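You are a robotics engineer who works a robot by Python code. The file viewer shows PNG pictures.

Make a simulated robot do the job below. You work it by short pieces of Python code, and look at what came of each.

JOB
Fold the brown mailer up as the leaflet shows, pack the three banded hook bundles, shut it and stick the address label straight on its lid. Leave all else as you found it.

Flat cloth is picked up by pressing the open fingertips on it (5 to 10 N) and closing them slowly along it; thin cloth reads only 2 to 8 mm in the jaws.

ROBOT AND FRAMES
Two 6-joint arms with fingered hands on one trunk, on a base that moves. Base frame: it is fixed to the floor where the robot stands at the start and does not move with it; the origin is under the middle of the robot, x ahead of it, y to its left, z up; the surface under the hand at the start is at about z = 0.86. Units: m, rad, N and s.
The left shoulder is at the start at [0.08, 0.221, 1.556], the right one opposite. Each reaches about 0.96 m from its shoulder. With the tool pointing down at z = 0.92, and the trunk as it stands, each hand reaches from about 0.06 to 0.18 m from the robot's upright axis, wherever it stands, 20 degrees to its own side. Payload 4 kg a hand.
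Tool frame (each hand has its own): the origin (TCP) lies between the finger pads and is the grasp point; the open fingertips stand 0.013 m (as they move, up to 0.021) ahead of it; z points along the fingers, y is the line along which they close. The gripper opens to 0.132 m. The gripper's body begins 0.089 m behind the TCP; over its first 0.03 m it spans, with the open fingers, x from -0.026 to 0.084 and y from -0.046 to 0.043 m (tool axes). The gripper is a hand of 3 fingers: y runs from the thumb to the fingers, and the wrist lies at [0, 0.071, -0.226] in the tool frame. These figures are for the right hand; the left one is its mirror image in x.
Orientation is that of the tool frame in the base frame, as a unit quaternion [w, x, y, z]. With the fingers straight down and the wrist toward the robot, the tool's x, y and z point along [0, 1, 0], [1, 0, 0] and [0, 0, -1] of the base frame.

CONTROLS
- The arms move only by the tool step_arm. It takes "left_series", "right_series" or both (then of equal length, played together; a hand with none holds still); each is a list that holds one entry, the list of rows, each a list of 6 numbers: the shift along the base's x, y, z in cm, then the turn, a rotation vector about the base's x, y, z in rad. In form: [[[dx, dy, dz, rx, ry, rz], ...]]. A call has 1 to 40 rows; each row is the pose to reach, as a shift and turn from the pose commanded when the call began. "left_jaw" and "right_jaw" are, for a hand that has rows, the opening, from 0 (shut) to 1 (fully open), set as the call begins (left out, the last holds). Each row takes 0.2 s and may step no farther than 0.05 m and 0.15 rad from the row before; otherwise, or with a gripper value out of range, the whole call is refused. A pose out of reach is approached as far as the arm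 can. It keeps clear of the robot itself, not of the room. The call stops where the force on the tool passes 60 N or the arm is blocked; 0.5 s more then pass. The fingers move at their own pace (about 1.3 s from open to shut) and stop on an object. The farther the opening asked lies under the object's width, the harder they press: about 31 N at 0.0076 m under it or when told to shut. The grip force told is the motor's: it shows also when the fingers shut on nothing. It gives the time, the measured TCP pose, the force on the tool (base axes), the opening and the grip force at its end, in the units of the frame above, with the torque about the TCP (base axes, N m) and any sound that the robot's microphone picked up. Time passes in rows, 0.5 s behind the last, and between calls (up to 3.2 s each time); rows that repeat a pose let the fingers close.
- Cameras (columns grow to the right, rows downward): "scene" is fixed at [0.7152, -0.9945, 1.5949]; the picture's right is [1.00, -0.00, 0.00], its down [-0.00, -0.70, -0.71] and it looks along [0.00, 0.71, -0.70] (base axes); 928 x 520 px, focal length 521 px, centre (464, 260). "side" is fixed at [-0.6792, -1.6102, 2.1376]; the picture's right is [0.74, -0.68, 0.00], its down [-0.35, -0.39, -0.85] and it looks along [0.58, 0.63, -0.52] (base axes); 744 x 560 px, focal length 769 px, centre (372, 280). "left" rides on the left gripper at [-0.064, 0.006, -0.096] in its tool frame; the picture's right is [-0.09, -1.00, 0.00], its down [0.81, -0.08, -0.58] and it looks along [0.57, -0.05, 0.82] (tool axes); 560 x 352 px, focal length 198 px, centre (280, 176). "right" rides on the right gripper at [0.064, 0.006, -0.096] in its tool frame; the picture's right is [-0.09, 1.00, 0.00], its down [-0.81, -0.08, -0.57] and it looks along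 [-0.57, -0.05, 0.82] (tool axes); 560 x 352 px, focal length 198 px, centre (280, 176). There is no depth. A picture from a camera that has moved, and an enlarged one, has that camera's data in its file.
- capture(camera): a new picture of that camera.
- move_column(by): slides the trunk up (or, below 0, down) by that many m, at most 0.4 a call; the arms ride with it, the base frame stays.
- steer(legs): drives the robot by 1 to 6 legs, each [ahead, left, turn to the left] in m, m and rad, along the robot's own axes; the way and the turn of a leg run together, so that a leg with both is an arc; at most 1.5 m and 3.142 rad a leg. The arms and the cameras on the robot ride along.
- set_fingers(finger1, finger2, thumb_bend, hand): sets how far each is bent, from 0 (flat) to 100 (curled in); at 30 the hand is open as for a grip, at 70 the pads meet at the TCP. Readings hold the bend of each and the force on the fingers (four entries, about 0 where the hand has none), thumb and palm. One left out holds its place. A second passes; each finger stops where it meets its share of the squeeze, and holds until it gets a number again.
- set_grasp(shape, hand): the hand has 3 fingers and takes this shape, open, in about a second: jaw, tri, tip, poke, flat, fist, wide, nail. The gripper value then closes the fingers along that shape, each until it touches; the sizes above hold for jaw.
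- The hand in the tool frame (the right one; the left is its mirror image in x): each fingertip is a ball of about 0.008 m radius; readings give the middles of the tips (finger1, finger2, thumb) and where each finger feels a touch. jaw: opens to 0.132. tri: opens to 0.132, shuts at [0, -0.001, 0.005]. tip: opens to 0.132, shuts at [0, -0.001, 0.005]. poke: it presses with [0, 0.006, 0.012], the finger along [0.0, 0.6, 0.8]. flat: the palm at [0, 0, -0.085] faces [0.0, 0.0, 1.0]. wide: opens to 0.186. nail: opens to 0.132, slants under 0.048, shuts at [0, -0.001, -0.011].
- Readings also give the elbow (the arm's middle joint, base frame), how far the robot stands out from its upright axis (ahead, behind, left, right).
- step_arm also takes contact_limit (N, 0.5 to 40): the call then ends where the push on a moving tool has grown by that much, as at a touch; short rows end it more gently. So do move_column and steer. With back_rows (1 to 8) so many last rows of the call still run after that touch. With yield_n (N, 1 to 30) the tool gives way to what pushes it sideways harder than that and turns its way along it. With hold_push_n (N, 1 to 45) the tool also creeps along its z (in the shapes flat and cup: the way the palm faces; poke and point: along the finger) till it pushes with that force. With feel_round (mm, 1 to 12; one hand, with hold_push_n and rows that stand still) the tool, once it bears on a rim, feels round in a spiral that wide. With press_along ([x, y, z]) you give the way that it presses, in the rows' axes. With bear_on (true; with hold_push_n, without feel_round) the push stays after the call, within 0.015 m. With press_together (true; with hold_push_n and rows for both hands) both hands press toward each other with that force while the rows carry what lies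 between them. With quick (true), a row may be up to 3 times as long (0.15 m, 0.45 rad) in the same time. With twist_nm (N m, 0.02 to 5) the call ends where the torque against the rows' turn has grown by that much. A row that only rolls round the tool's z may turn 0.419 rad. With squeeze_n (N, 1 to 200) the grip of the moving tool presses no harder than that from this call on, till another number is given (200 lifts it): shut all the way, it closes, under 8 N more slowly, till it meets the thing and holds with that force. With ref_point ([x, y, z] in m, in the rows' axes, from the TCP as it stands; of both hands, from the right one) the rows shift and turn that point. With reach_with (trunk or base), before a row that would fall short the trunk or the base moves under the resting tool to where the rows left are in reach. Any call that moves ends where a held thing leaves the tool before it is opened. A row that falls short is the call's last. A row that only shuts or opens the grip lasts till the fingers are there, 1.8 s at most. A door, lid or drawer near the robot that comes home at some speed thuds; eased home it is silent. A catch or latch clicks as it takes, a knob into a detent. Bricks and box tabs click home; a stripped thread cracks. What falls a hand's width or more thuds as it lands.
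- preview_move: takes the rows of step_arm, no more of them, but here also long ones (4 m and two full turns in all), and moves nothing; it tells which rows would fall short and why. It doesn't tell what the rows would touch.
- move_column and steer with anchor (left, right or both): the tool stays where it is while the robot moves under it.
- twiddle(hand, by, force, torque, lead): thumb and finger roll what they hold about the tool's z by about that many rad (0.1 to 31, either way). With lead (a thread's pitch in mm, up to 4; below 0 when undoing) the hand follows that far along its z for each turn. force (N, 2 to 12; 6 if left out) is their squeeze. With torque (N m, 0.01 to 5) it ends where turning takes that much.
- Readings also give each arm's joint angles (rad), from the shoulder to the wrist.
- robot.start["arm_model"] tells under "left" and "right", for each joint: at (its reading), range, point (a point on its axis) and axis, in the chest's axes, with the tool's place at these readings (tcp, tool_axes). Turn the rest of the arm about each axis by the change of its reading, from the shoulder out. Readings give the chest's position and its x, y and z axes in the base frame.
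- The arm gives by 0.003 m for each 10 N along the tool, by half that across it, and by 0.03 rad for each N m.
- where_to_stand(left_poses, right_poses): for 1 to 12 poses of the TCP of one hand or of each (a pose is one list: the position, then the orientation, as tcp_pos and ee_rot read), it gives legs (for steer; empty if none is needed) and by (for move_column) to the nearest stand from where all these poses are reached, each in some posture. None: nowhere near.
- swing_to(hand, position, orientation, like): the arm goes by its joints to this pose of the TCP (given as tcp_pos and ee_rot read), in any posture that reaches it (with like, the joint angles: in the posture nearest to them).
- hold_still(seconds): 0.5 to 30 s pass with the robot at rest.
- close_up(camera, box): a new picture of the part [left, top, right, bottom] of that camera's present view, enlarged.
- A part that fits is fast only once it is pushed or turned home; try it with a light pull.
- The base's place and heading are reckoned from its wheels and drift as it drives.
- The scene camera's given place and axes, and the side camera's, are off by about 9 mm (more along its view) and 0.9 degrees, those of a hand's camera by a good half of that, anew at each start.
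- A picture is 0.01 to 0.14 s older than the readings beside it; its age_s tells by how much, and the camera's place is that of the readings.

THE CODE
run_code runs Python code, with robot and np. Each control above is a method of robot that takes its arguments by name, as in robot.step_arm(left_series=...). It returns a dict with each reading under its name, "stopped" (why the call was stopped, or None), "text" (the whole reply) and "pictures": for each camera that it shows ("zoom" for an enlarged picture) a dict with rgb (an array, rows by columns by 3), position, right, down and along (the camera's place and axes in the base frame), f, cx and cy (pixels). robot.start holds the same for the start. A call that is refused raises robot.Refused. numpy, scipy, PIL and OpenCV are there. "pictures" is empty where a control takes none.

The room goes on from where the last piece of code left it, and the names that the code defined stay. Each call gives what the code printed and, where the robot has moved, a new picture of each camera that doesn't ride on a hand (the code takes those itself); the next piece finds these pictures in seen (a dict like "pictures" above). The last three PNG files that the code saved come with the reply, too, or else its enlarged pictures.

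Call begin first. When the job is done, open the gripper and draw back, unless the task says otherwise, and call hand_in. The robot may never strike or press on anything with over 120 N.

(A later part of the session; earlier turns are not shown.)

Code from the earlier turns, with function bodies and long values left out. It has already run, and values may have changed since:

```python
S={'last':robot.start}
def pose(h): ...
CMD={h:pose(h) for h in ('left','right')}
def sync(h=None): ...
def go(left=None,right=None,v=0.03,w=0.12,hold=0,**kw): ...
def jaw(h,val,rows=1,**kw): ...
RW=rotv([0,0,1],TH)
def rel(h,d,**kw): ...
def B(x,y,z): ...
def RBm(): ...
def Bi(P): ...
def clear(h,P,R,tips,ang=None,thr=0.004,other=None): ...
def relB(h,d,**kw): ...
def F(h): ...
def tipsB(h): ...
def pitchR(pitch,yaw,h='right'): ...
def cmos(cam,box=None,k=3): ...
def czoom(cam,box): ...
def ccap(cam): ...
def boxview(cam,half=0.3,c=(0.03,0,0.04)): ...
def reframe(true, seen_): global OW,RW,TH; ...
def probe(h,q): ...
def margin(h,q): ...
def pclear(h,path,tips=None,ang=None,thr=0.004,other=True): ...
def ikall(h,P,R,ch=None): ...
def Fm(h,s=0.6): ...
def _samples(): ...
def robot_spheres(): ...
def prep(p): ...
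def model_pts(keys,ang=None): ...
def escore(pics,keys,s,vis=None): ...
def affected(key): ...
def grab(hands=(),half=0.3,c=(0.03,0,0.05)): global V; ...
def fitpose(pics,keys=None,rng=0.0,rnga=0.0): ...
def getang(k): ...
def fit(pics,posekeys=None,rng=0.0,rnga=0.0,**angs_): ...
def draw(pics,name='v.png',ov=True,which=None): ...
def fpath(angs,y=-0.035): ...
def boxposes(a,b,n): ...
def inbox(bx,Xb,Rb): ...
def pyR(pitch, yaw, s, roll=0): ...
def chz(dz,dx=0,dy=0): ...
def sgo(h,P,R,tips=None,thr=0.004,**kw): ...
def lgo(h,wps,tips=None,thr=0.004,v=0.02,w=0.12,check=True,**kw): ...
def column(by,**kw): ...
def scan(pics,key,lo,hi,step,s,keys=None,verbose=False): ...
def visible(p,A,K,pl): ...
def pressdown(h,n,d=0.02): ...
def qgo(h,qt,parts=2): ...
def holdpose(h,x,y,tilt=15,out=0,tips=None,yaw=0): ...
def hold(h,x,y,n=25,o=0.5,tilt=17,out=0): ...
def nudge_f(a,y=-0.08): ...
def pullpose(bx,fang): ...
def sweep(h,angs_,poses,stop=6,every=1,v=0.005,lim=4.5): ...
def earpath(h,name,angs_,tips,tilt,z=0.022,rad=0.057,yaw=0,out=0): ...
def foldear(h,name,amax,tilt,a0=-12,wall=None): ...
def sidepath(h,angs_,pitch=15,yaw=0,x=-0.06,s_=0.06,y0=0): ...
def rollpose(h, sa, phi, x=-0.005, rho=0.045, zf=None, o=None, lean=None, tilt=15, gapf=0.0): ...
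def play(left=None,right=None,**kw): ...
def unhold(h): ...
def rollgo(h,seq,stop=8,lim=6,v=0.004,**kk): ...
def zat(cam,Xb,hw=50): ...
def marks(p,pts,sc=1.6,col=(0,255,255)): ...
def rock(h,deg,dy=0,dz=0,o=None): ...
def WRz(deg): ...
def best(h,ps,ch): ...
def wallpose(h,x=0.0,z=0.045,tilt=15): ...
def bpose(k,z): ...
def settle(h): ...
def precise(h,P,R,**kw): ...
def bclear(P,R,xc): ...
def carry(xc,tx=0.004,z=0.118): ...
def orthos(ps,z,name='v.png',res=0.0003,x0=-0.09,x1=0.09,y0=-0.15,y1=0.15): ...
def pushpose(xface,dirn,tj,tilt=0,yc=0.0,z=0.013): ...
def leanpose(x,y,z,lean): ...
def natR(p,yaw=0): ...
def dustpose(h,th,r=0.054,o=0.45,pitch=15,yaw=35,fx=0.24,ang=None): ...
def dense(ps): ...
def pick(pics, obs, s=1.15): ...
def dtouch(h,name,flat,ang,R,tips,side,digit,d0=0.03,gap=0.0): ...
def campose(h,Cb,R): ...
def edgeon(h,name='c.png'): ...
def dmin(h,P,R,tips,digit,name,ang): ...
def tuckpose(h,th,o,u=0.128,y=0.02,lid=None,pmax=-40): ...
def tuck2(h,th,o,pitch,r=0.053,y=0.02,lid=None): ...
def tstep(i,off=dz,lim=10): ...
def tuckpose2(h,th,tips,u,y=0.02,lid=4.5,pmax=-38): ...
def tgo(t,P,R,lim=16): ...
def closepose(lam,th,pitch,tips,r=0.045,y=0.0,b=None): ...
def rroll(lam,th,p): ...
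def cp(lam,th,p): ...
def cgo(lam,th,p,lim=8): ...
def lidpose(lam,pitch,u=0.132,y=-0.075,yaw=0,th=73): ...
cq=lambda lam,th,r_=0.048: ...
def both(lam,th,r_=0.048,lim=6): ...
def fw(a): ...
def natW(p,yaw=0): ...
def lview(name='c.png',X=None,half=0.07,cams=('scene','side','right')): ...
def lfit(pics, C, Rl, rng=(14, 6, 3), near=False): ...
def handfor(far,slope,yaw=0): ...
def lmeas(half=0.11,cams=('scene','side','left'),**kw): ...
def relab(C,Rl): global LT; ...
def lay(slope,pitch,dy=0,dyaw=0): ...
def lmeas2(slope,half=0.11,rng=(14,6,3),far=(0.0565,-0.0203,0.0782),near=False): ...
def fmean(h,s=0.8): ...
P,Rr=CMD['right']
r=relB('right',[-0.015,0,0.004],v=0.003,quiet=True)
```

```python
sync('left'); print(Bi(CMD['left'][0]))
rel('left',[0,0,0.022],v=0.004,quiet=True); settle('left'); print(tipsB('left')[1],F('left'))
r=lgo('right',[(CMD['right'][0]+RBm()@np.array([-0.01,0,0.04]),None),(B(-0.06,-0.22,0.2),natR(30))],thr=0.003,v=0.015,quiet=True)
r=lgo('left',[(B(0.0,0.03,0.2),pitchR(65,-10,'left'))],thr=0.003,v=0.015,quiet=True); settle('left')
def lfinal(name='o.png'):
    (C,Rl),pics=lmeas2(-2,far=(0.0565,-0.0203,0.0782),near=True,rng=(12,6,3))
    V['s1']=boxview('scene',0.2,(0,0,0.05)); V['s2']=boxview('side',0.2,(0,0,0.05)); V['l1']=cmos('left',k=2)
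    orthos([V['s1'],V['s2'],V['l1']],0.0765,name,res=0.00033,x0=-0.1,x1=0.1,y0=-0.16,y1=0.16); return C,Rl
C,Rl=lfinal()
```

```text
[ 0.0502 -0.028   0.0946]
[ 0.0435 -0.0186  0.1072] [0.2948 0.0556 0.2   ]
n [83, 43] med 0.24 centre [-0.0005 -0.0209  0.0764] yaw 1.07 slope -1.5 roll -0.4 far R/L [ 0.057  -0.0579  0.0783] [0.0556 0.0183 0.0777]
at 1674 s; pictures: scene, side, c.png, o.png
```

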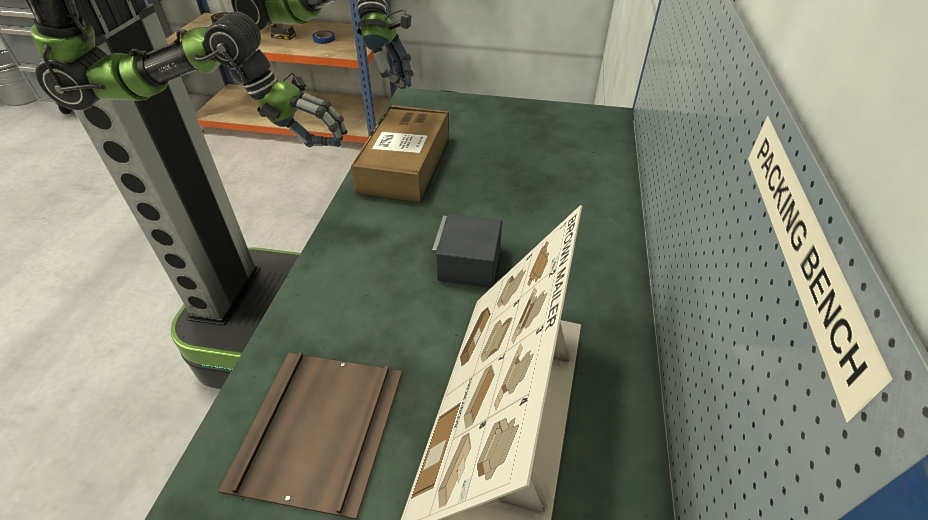

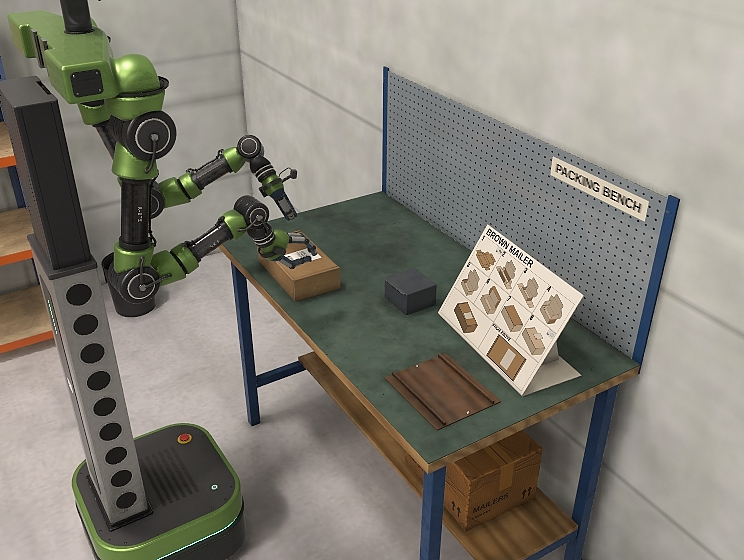

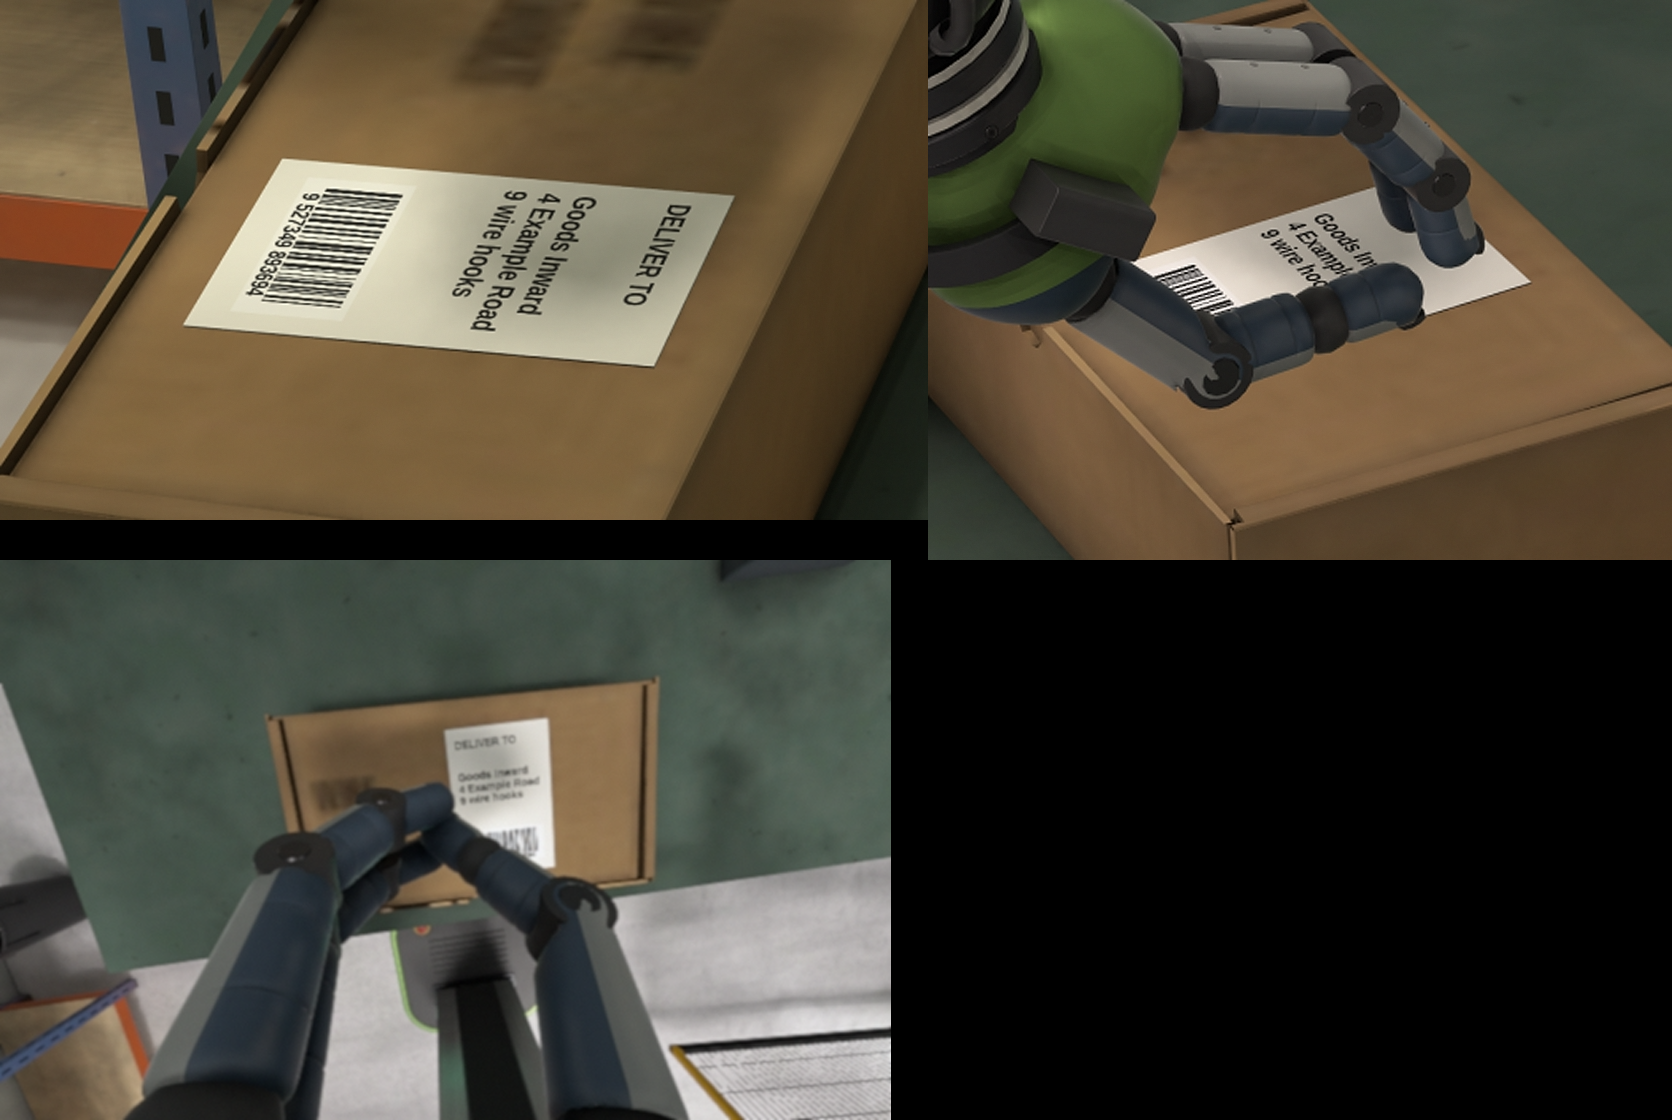

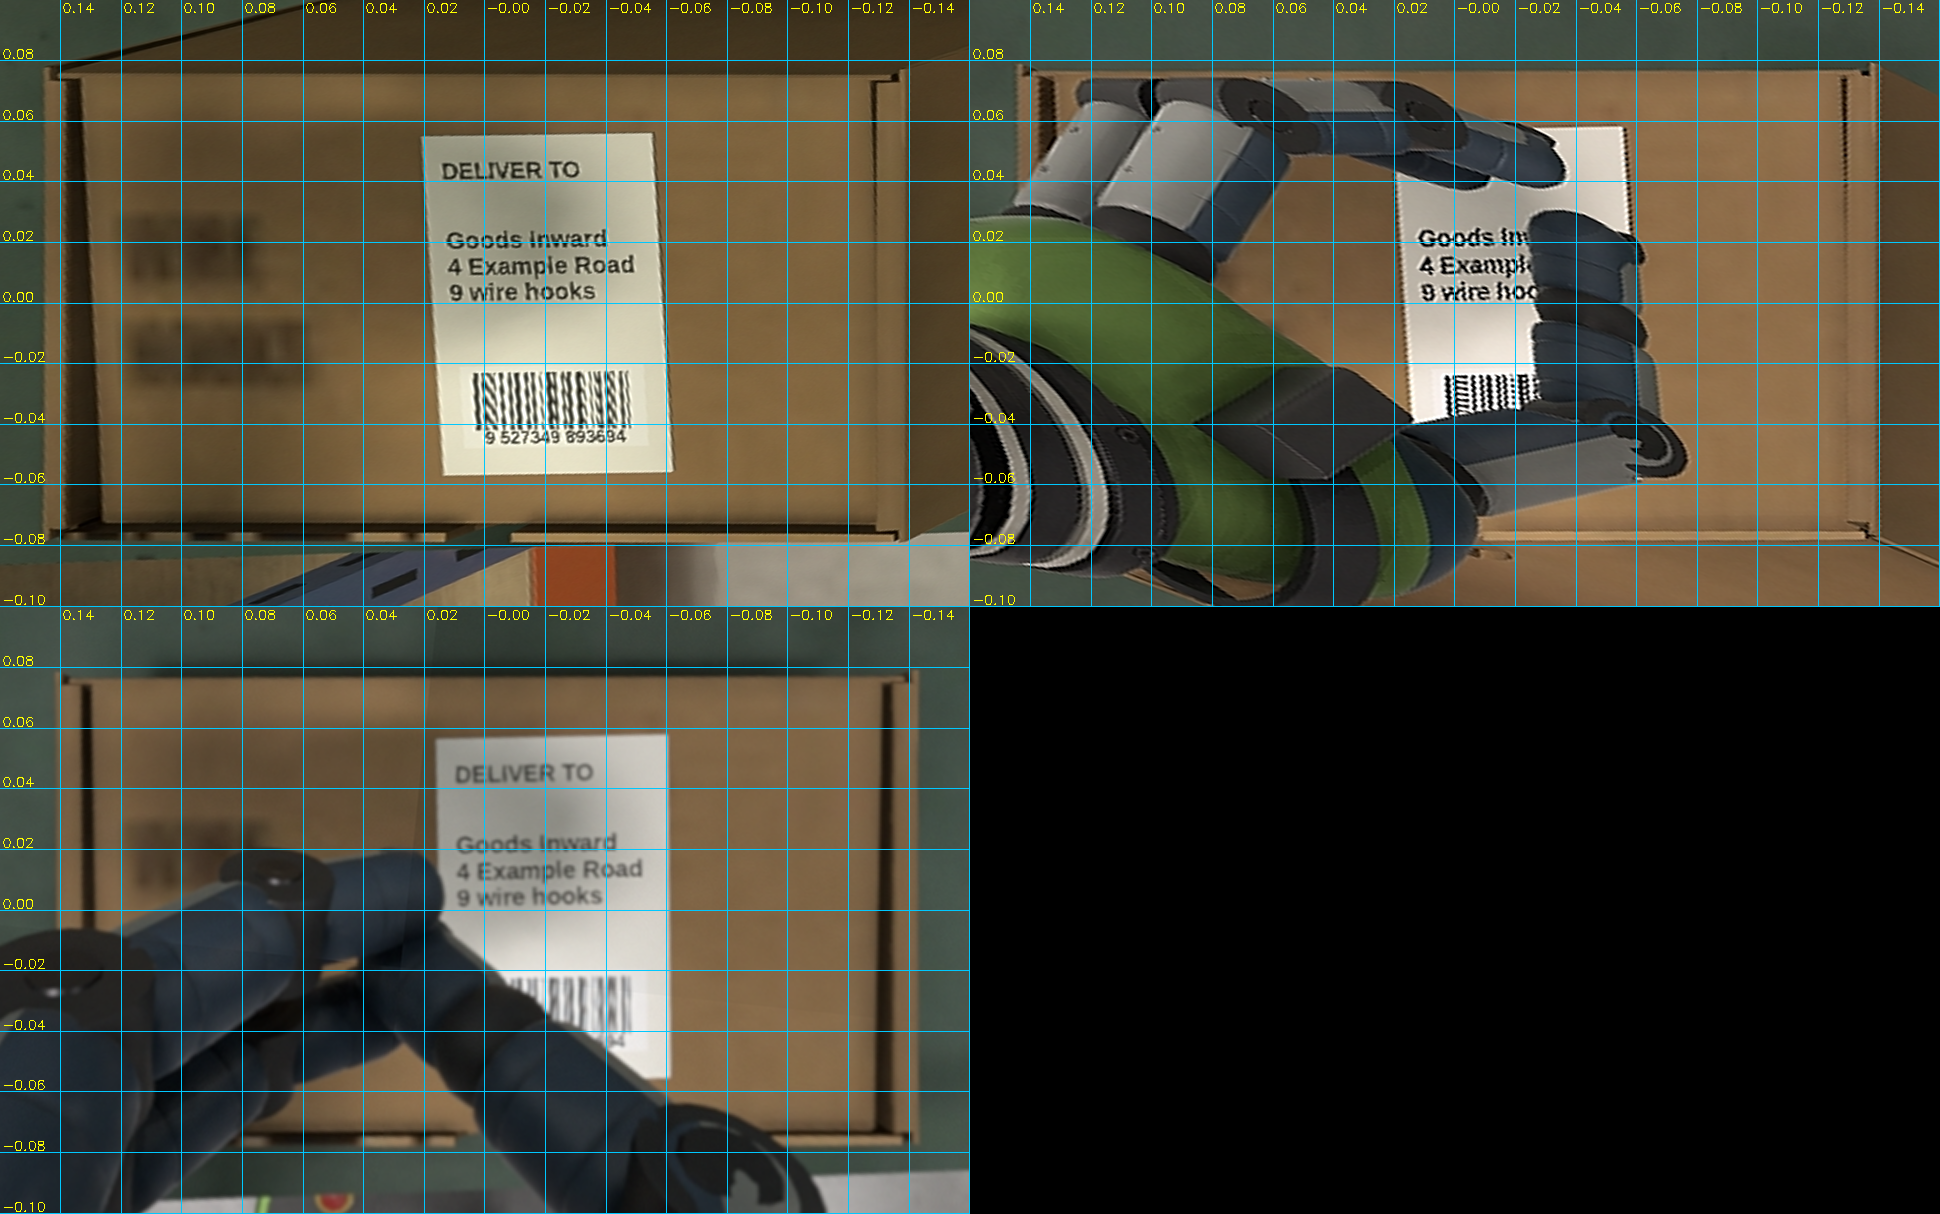

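```python
RL=pitchR(80,-10,'left'); tL=np.array(S['last']['left_fingertips']); low=int(np.argmin((tL@RL.T)[:,2])); print(low)
def zl(x): return 0.0764+0.027*x
def at_(x,y,h): return B(x,y,zl(x)+0.009+h)-RL@tL[low],RL
def dab(x,y,n=12):
    go(left=at_(x,y,0.012),v=0.012,quiet=True); go(left=at_(x,y,0.004),v=0.004,quiet=True)
    r=rel('left',[0,0,-0.012],v=0.002,contact_limit=2.0,quiet=True)
    r=play(left=[CMD['left']]*9,hold_push_n=n,press_along=[0,0,-1],quiet=True); print((x,y),tipsB('left')[low].round(4),F('left').round(1),r['stopped'])
    sync('left'); rel('left',[0,0,0.012],v=0.004,quiet=True); settle('left')
r=lgo('right',[(B(-0.08,-0.30,0.27),natR(30))],thr=0.01,quiet=True)
r=lgo('left',[at_(0,-0.0207,0.03)],thr=0.005,quiet=True)
dab(0,-0.0207)
go(left=at_(0,0.07,0.09),quiet=True); settle('left')
(C,Rl),pics=lmeas2(-1.5,near=True,rng=(12,6,3))
```

```text
1
  >> stopped in row 4 (left hand): the force on the tool changed by as much as was asked; the commanded pose now lies on the row's line, as far along as the tool got
(0, -0.0207) [-0.0004 -0.0224  0.0847] [ 0.7  4.2 12.8] None
n [101, 83] med 0.28 centre [-0.0006 -0.0206  0.0763] yaw 0.96 slope -1.7 roll -0.2 far R/L [ 0.0568 -0.0577  0.0781] [0.0555 0.0185 0.0779]
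at 1689 s; pictures: scene, side, c.png
```

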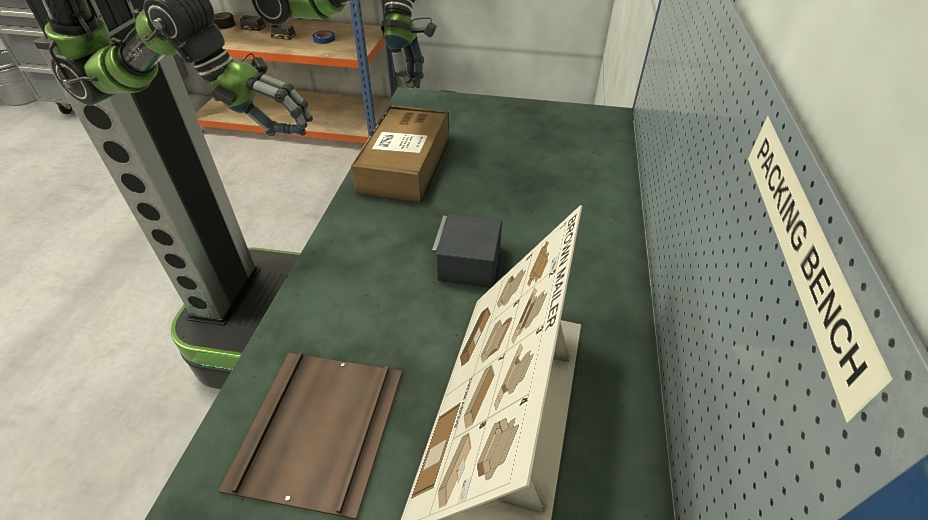

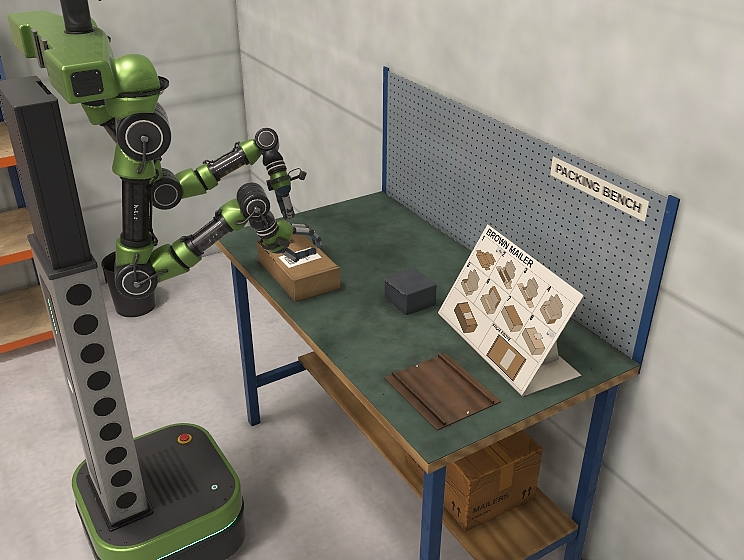

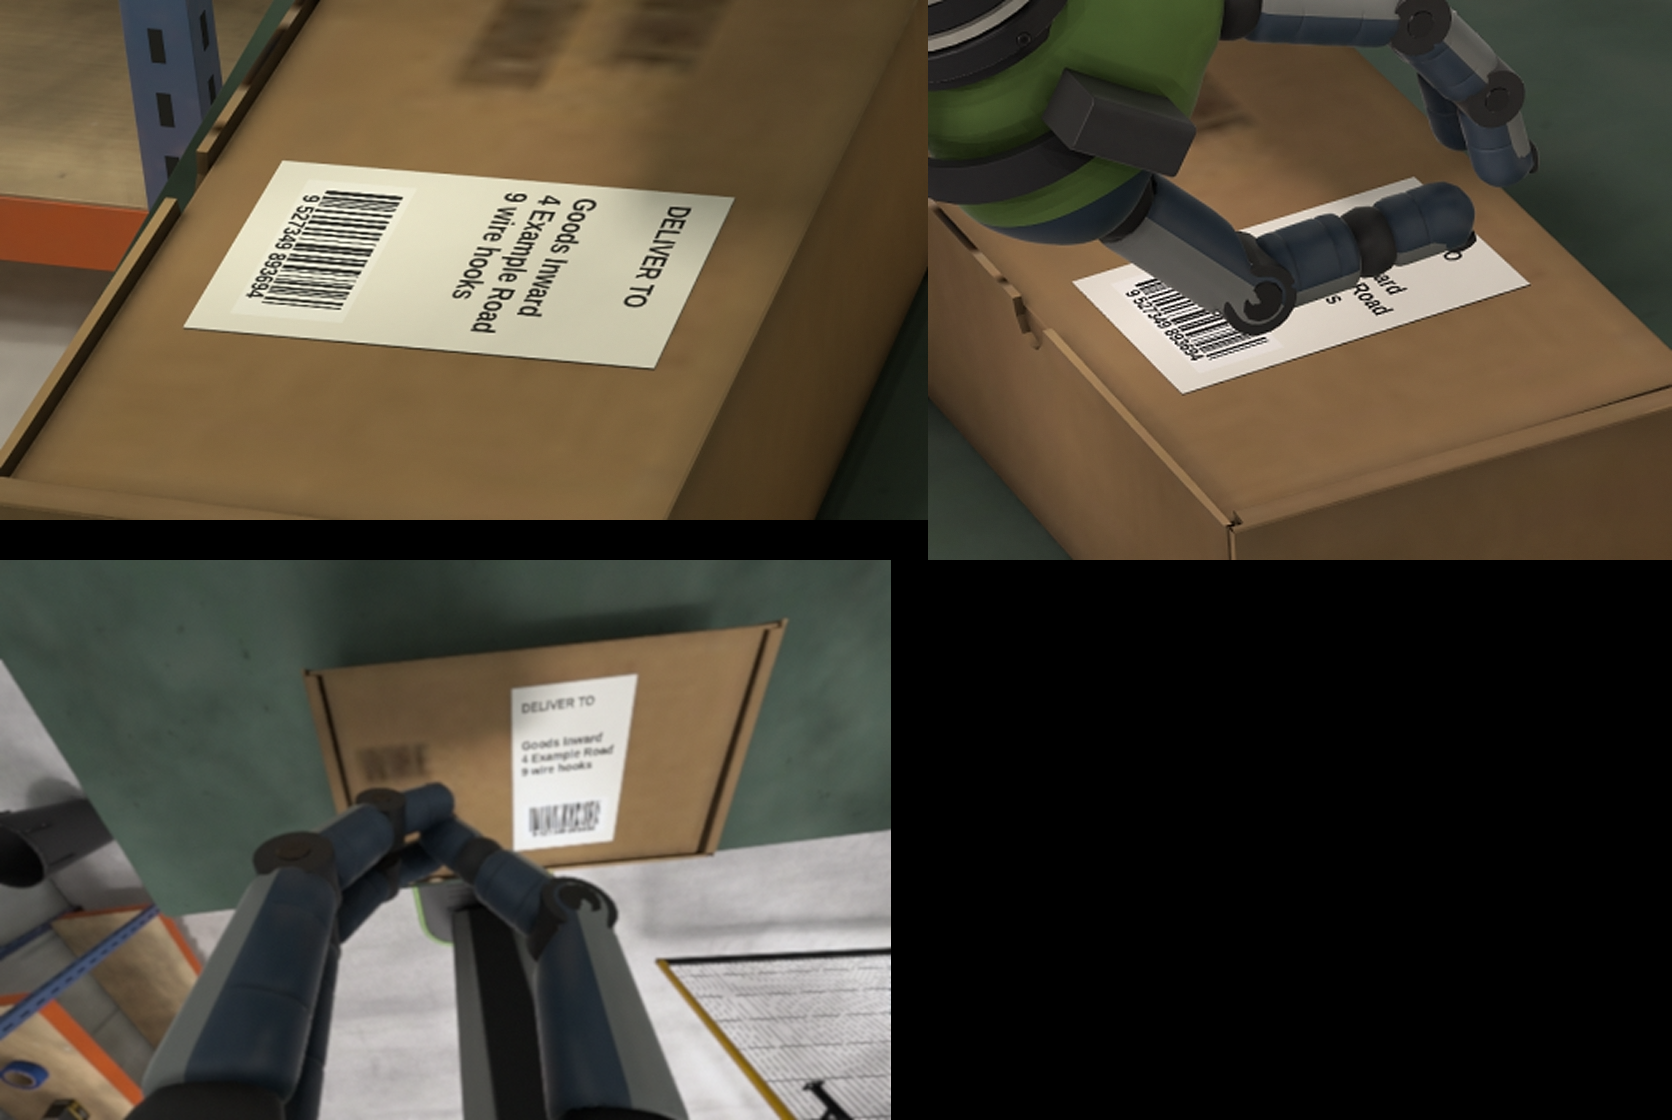

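```python
go(left=at_(0.044,0.006,0.03),quiet=True)
for x,y in ((0.044,0.005),(0.044,-0.0207),(0.044,-0.046),(0,-0.046),(-0.044,-0.046),(-0.044,-0.0207),(-0.044,0.005),(0,0.005)): dab(x,y,11)
go(left=at_(0,0.07,0.09),quiet=True); settle('left')
(C,Rl),pics=lmeas2(-1.5,near=True,rng=(12,6,3))
```

```text
>> stopped in row 4 (left hand): the force on the tool changed by as much as was asked; the commanded pose now lies on the row's line, as far along as the tool got
(0.044, 0.005) [0.045  0.0044 0.0861] [-1.8  3.  11. ] None
  RESYNC left [-0.1 -0.7 -4.2] 0.004
  >> stopped in row 5 (left hand): the force on the tool changed by as much as was asked; the commanded pose now lies on the row's line, as far along as the tool got
(0.044, -0.0207) [ 0.043  -0.0231  0.0868] [-1.7  2.1 11. ] None
  RESYNC left [-0.1 -1.1 -5.7] 0.003
  >> stopped in row 6 (left hand): the force on the tool changed by as much as was asked; the commanded pose now lies on the row's line, as far along as the tool got
(0.044, -0.046) [ 0.0415 -0.0474  0.0856] [-1.2  3.5 11.2] None
  RESYNC left [ 1.4 -2.4 -5.3] 0.003
  >> stopped in row 5 (left hand): the force on the tool changed by as much as was asked; the commanded pose now lies on the row's line, as far along as the tool got
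(0, -0.046) [-0.0007 -0.0464  0.0851] [ 0.5  3.7 10.6] None
  >> stopped in row 5 (left hand): the force on the tool changed by as much as was asked; the commanded pose now lies on the row's line, as far along as the tool got
(-0.044, -0.046) [-0.0457 -0.0474  0.0841] [-0.4  3.7 12.6] None
  >> stopped in row 5 (left hand): the force on the tool changed by as much as was asked; the commanded pose now lies on the row's line, as far along as the tool got
(-0.044, -0.0207) [-0.0452 -0.0211  0.0831] [-2.3  2.8 10.9] None
  RESYNC left [-0.2  1.2 -5.4] 0.002
  >> stopped in row 6 (left hand): the force on the tool changed by as much as was asked; the commanded pose now lies on the row's line, as far along as the tool got
(-0.044, 0.005) [-0.0449  0.0029  0.0839] [-2.3  3.4 13.2] None
  RESYNC left [ 0.3 -1.5 -5.8] 0.003
  >> stopped in row 5 (left hand): the force on the tool changed by as much as was asked; the commanded pose now lies on the row's line, as far along as the tool got
(0, 0.005) [-0.0008  0.0038  0.0845] [-0.8  2.9 10.8] None
n [100, 83] med 0.29 centre [-0.0006 -0.0207  0.0763] yaw 0.97 slope -1.7 roll -0.2 far R/L [ 0.0569 -0.0578  0.0781] [0.0556 0.0184 0.0779]
at 1752 s; pictures: scene, side, c.png
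```

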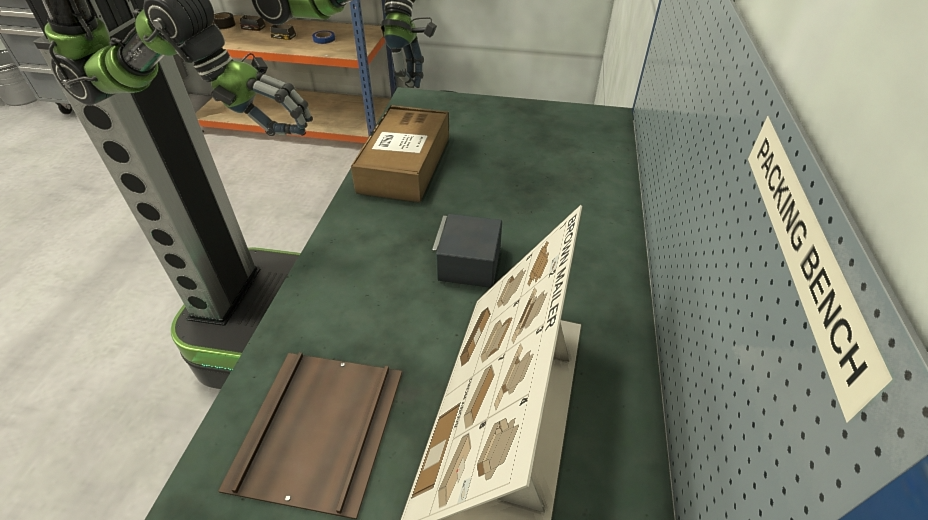

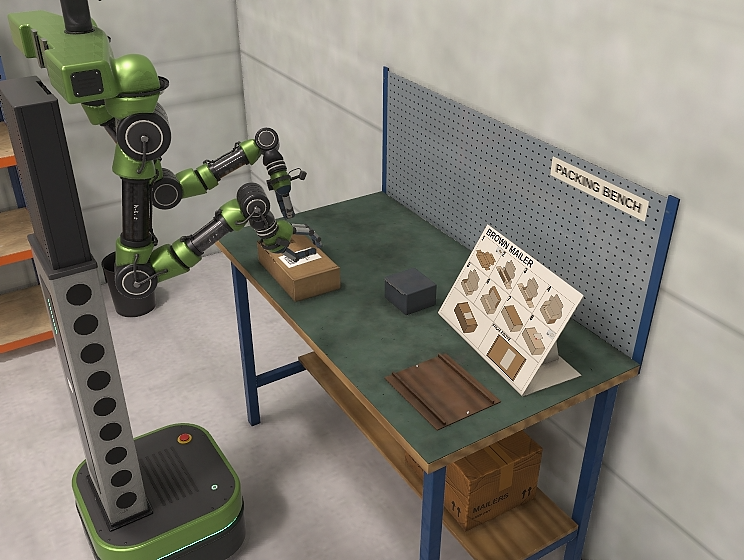

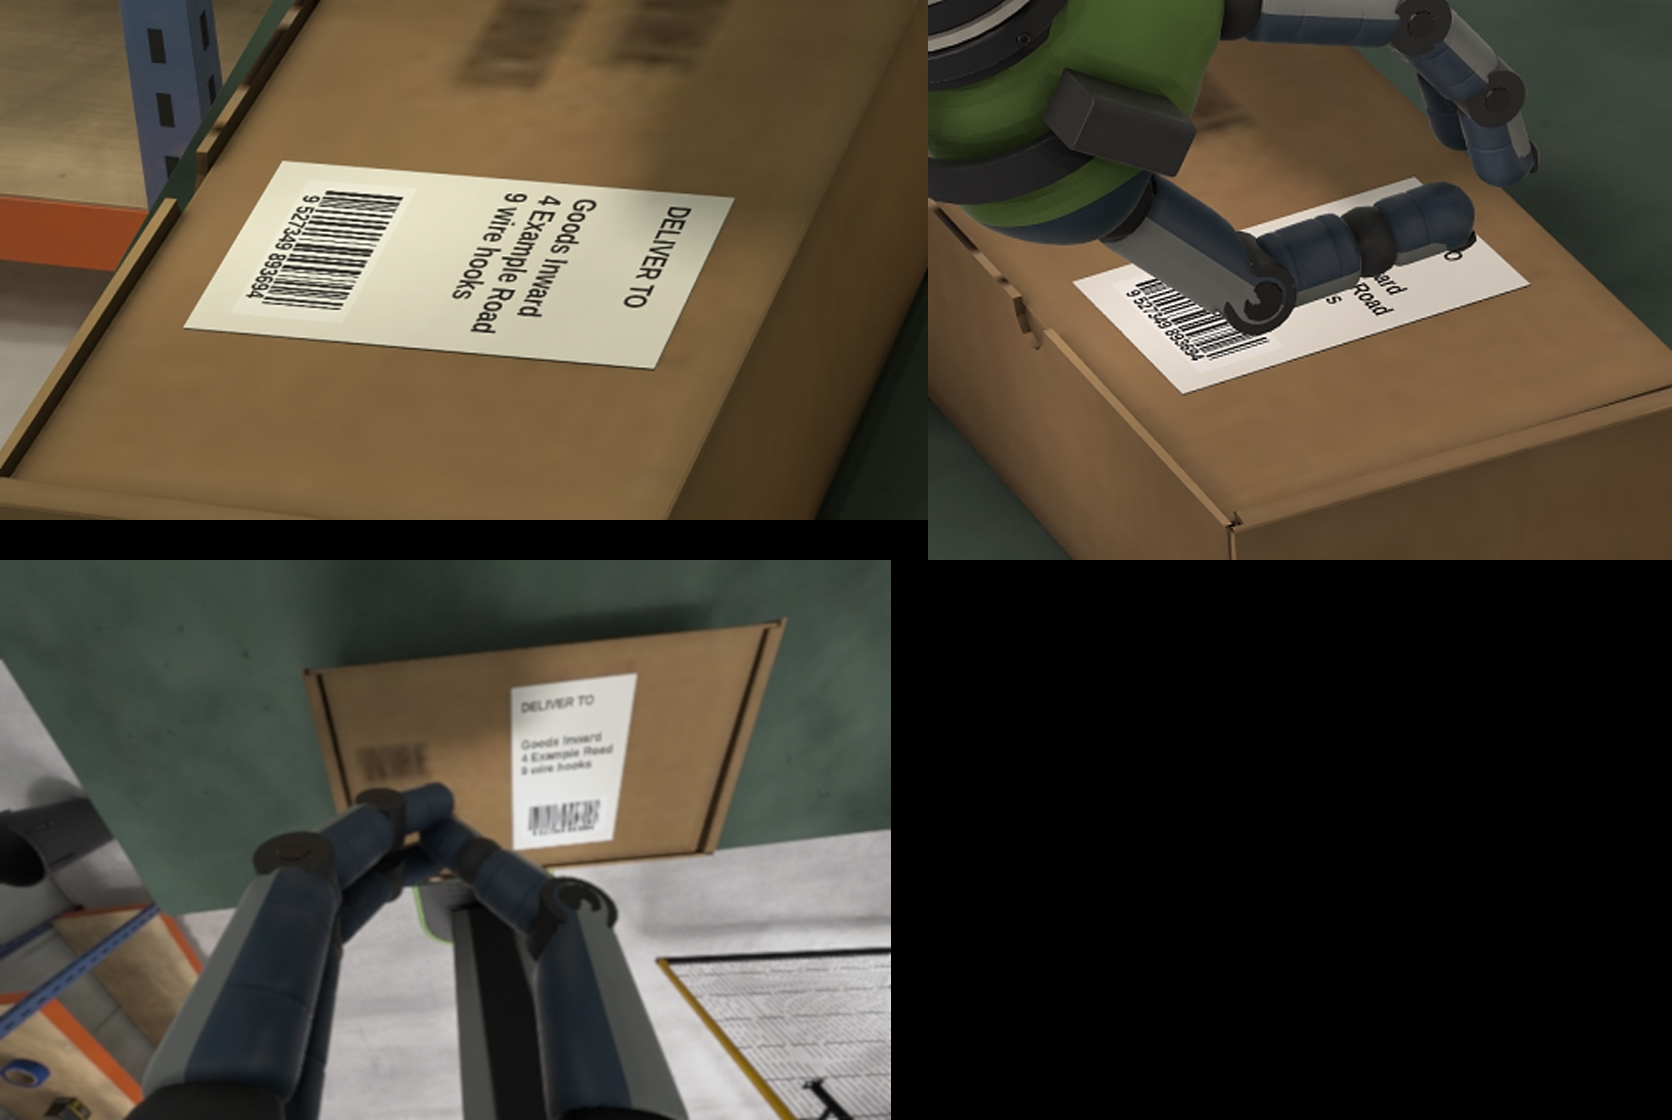

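```python
RL=pitchR(50,-5,'left'); low=int(np.argmin((tL@RL.T)[:,2])); print(low)
r=lgo('left',[at_(-0.005,-0.0207,0.05),at_(-0.005,-0.0207,0.008)],thr=0.003,v=0.012,quiet=True)
if r:
    r=rel('left',[0,0,-0.014],v=0.002,contact_limit=1.5,quiet=True)
    r=play(left=[CMD['left']]*6,hold_push_n=3,press_along=[0,0,-1],quiet=True); print(tipsB('left')[low].round(4),F('left').round(1),r['left_finger forces'])
    for i in range(4):
        P,Rr=CMD['left']; d=RBm()@np.array([0.001,0,0])
        r=play(left=[(P+d,Rr)]+[(P+2*d,Rr)]*4,hold_push_n=3,press_along=[0,0,-1],quiet=True); print(tipsB('left')[low].round(4),(RW.T@np.array(r['left_mean force'])).round(2),r['left_finger forces'])
    sync('left'); rel('left',[0,0,0.02],v=0.004,quiet=True); settle('left')
    go(left=at_(-0.02,0.08,0.09),quiet=True); settle('left')
    (C,Rl),pics=lmeas2(-1.5,near=True,rng=(30,12,6,3))
```

```text
1
  >> stopped in row 7 (left hand): the force on the tool changed by as much as was asked; the commanded pose now lies on the row's line, as far along as the tool got
[-0.0045 -0.0247  0.0854] [0.7 1.  3.6] [0.0, 0.0, 0.0, 0.1, 0.0, 0.0]
[-0.0047 -0.0249  0.0857] [-0.82  0.82  2.83] [0.0, 0.1, 0.1, 0.1, 0.0, 0.1]
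[-0.0031 -0.0235  0.087 ] [-0.9   0.6   2.68] [0.0, 0.1, 0.0, 0.0, 0.0, 0.1]
[-0.0007 -0.0237  0.0858] [-1.02  0.19  2.22] [0.0, 0.0, 0.2, 0.0, 0.1, 0.0]
[ 0.0011 -0.0236  0.0878] [-1.1  -0.21  2.61] [0.1, 0.1, 0.0, 0.0, 0.0, 0.0]
n [115, 92] med 0.32 centre [-0.0006 -0.0207  0.0763] yaw 0.96 slope -1.6 roll -0.2 far R/L [ 0.0569 -0.0578  0.0781] [0.0556 0.0184 0.0778]
at 1767 s; pictures: scene, side, c.png
```

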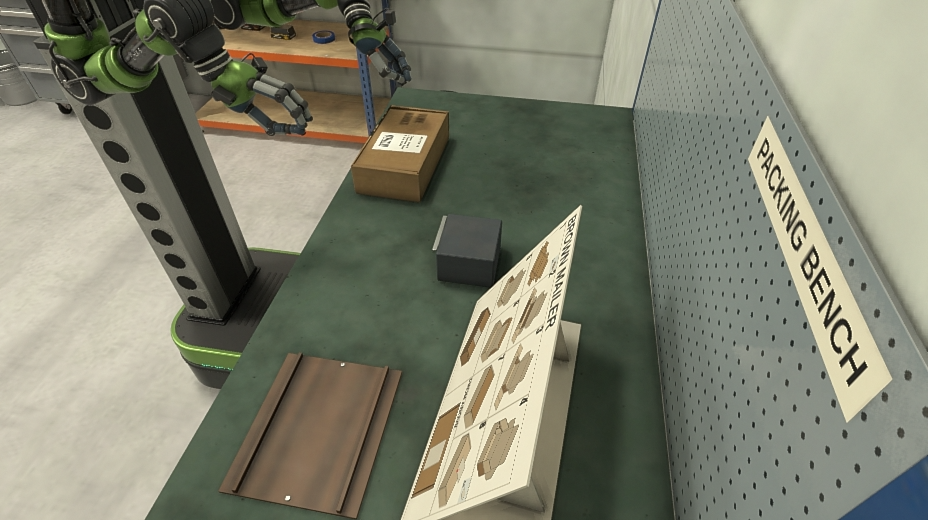

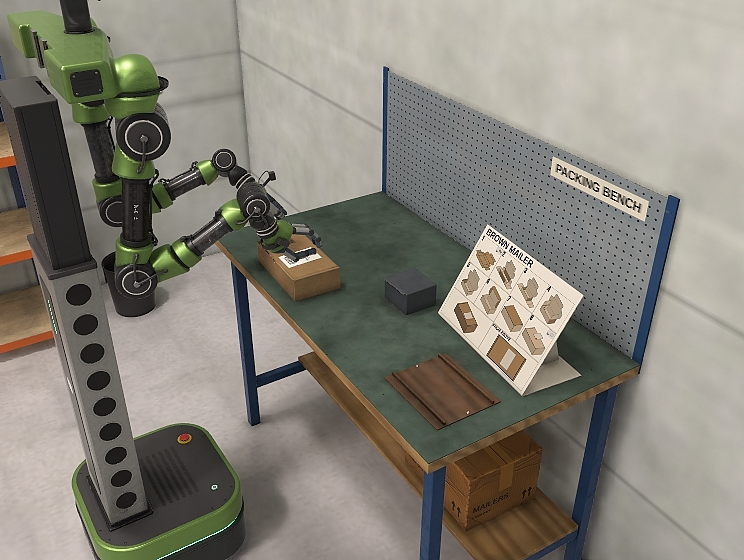

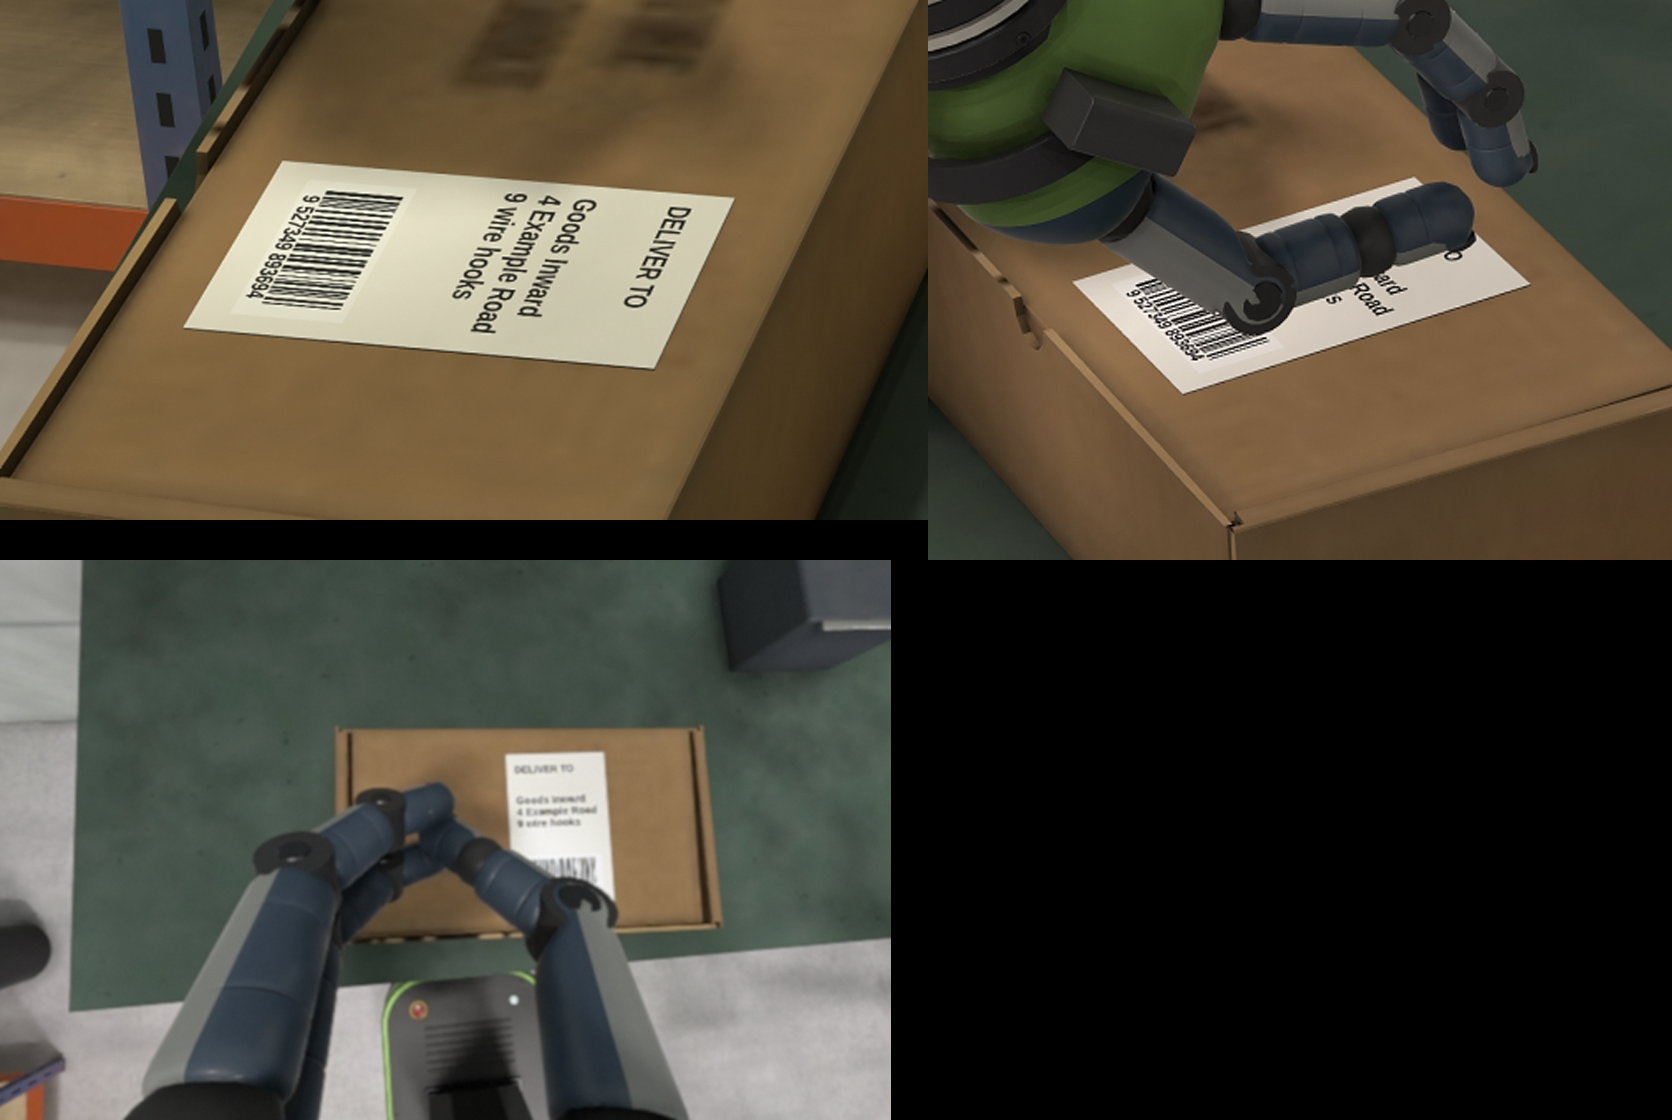

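```python
RL=pitchR(70,-8,'left'); low=int(np.argmin((tL@RL.T)[:,2]))
r=lgo('left',[at_(0.046,0.008,0.04)],thr=0.003,v=0.015,quiet=True)
for k,x in enumerate((0.046,0.023,0.0,-0.023,-0.046)):
    y0,y1=(0.009,-0.05) if k%2==0 else (-0.049,0.010)
    go(left=at_(x,y0,0.012),v=0.01,quiet=True); go(left=at_(x,y0,0.004),v=0.004,quiet=True)
    rel('left',[0,0,-0.012],v=0.002,contact_limit=2.0,quiet=True)
    P,Rr=CMD['left']; d=RBm()@np.array([0,y1-y0,0])
    r=play(left=[(P,Rr)]*3+[(P+d*i/14,Rr) for i in range(1,15)]+[(P+d,Rr)],hold_push_n=8,press_along=[0,0,-1],quiet=True); print(x,tipsB('left')[low].round(4),F('left').round(1),r['stopped'])
    sync('left'); rel('left',[0,0,0.014],v=0.004,quiet=True); settle('left')
    if r['stopped']: break
go(left=(B(-0.02,0.09,0.19),pitchR(58,-5,'left')),quiet=True); jaw('left',0.8,rows=4,squeeze_n=200); settle('left')
r=lgo('right',[(B(-0.05,-0.36,0.33),natR(25))],thr=0.01,quiet=True)
C,Rl=lfinal()
```

```text
>> stopped in row 4 (left hand): the force on the tool changed by as much as was asked; the commanded pose now lies on the row's line, as far along as the tool got
0.046 [ 0.0468 -0.0494  0.0881] [-0.   2.8  7.1] None
  >> stopped in row 4 (left hand): the force on the tool changed by as much as was asked; the commanded pose now lies on the row's line, as far along as the tool got
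0.023 [0.0217 0.004  0.0864] [-1.2 -1.9  9.5] None
  >> stopped in row 5 (left hand): the force on the tool changed by as much as was asked; the commanded pose now lies on the row's line, as far along as the tool got
0.0 [-0.0009 -0.0509  0.0848] [-0.3  3.4  8. ] None
  >> stopped in row 6 (left hand): the force on the tool changed by as much as was asked; the commanded pose now lies on the row's line, as far along as the tool got
-0.023 [-0.0235  0.0002  0.085 ] [-0.6 -3.1  8.1] None
  RESYNC left [-1.   2.5 -3.7] 0.007
  >> stopped in row 5 (left hand): the force on the tool changed by as much as was asked; the commanded pose now lies on the row's line, as far along as the tool got
-0.046 [-0.0473 -0.051   0.0829] [0.3 3.4 9.1] None
n [105, 96] med 0.38 centre [-0.0004 -0.021   0.0764] yaw 1.02 slope -1.7 roll -0.2 far R/L [ 0.057  -0.0581  0.0782] [0.0557 0.0181 0.0779]
at 1820 s; pictures: scene, side, c.png, o.png
```

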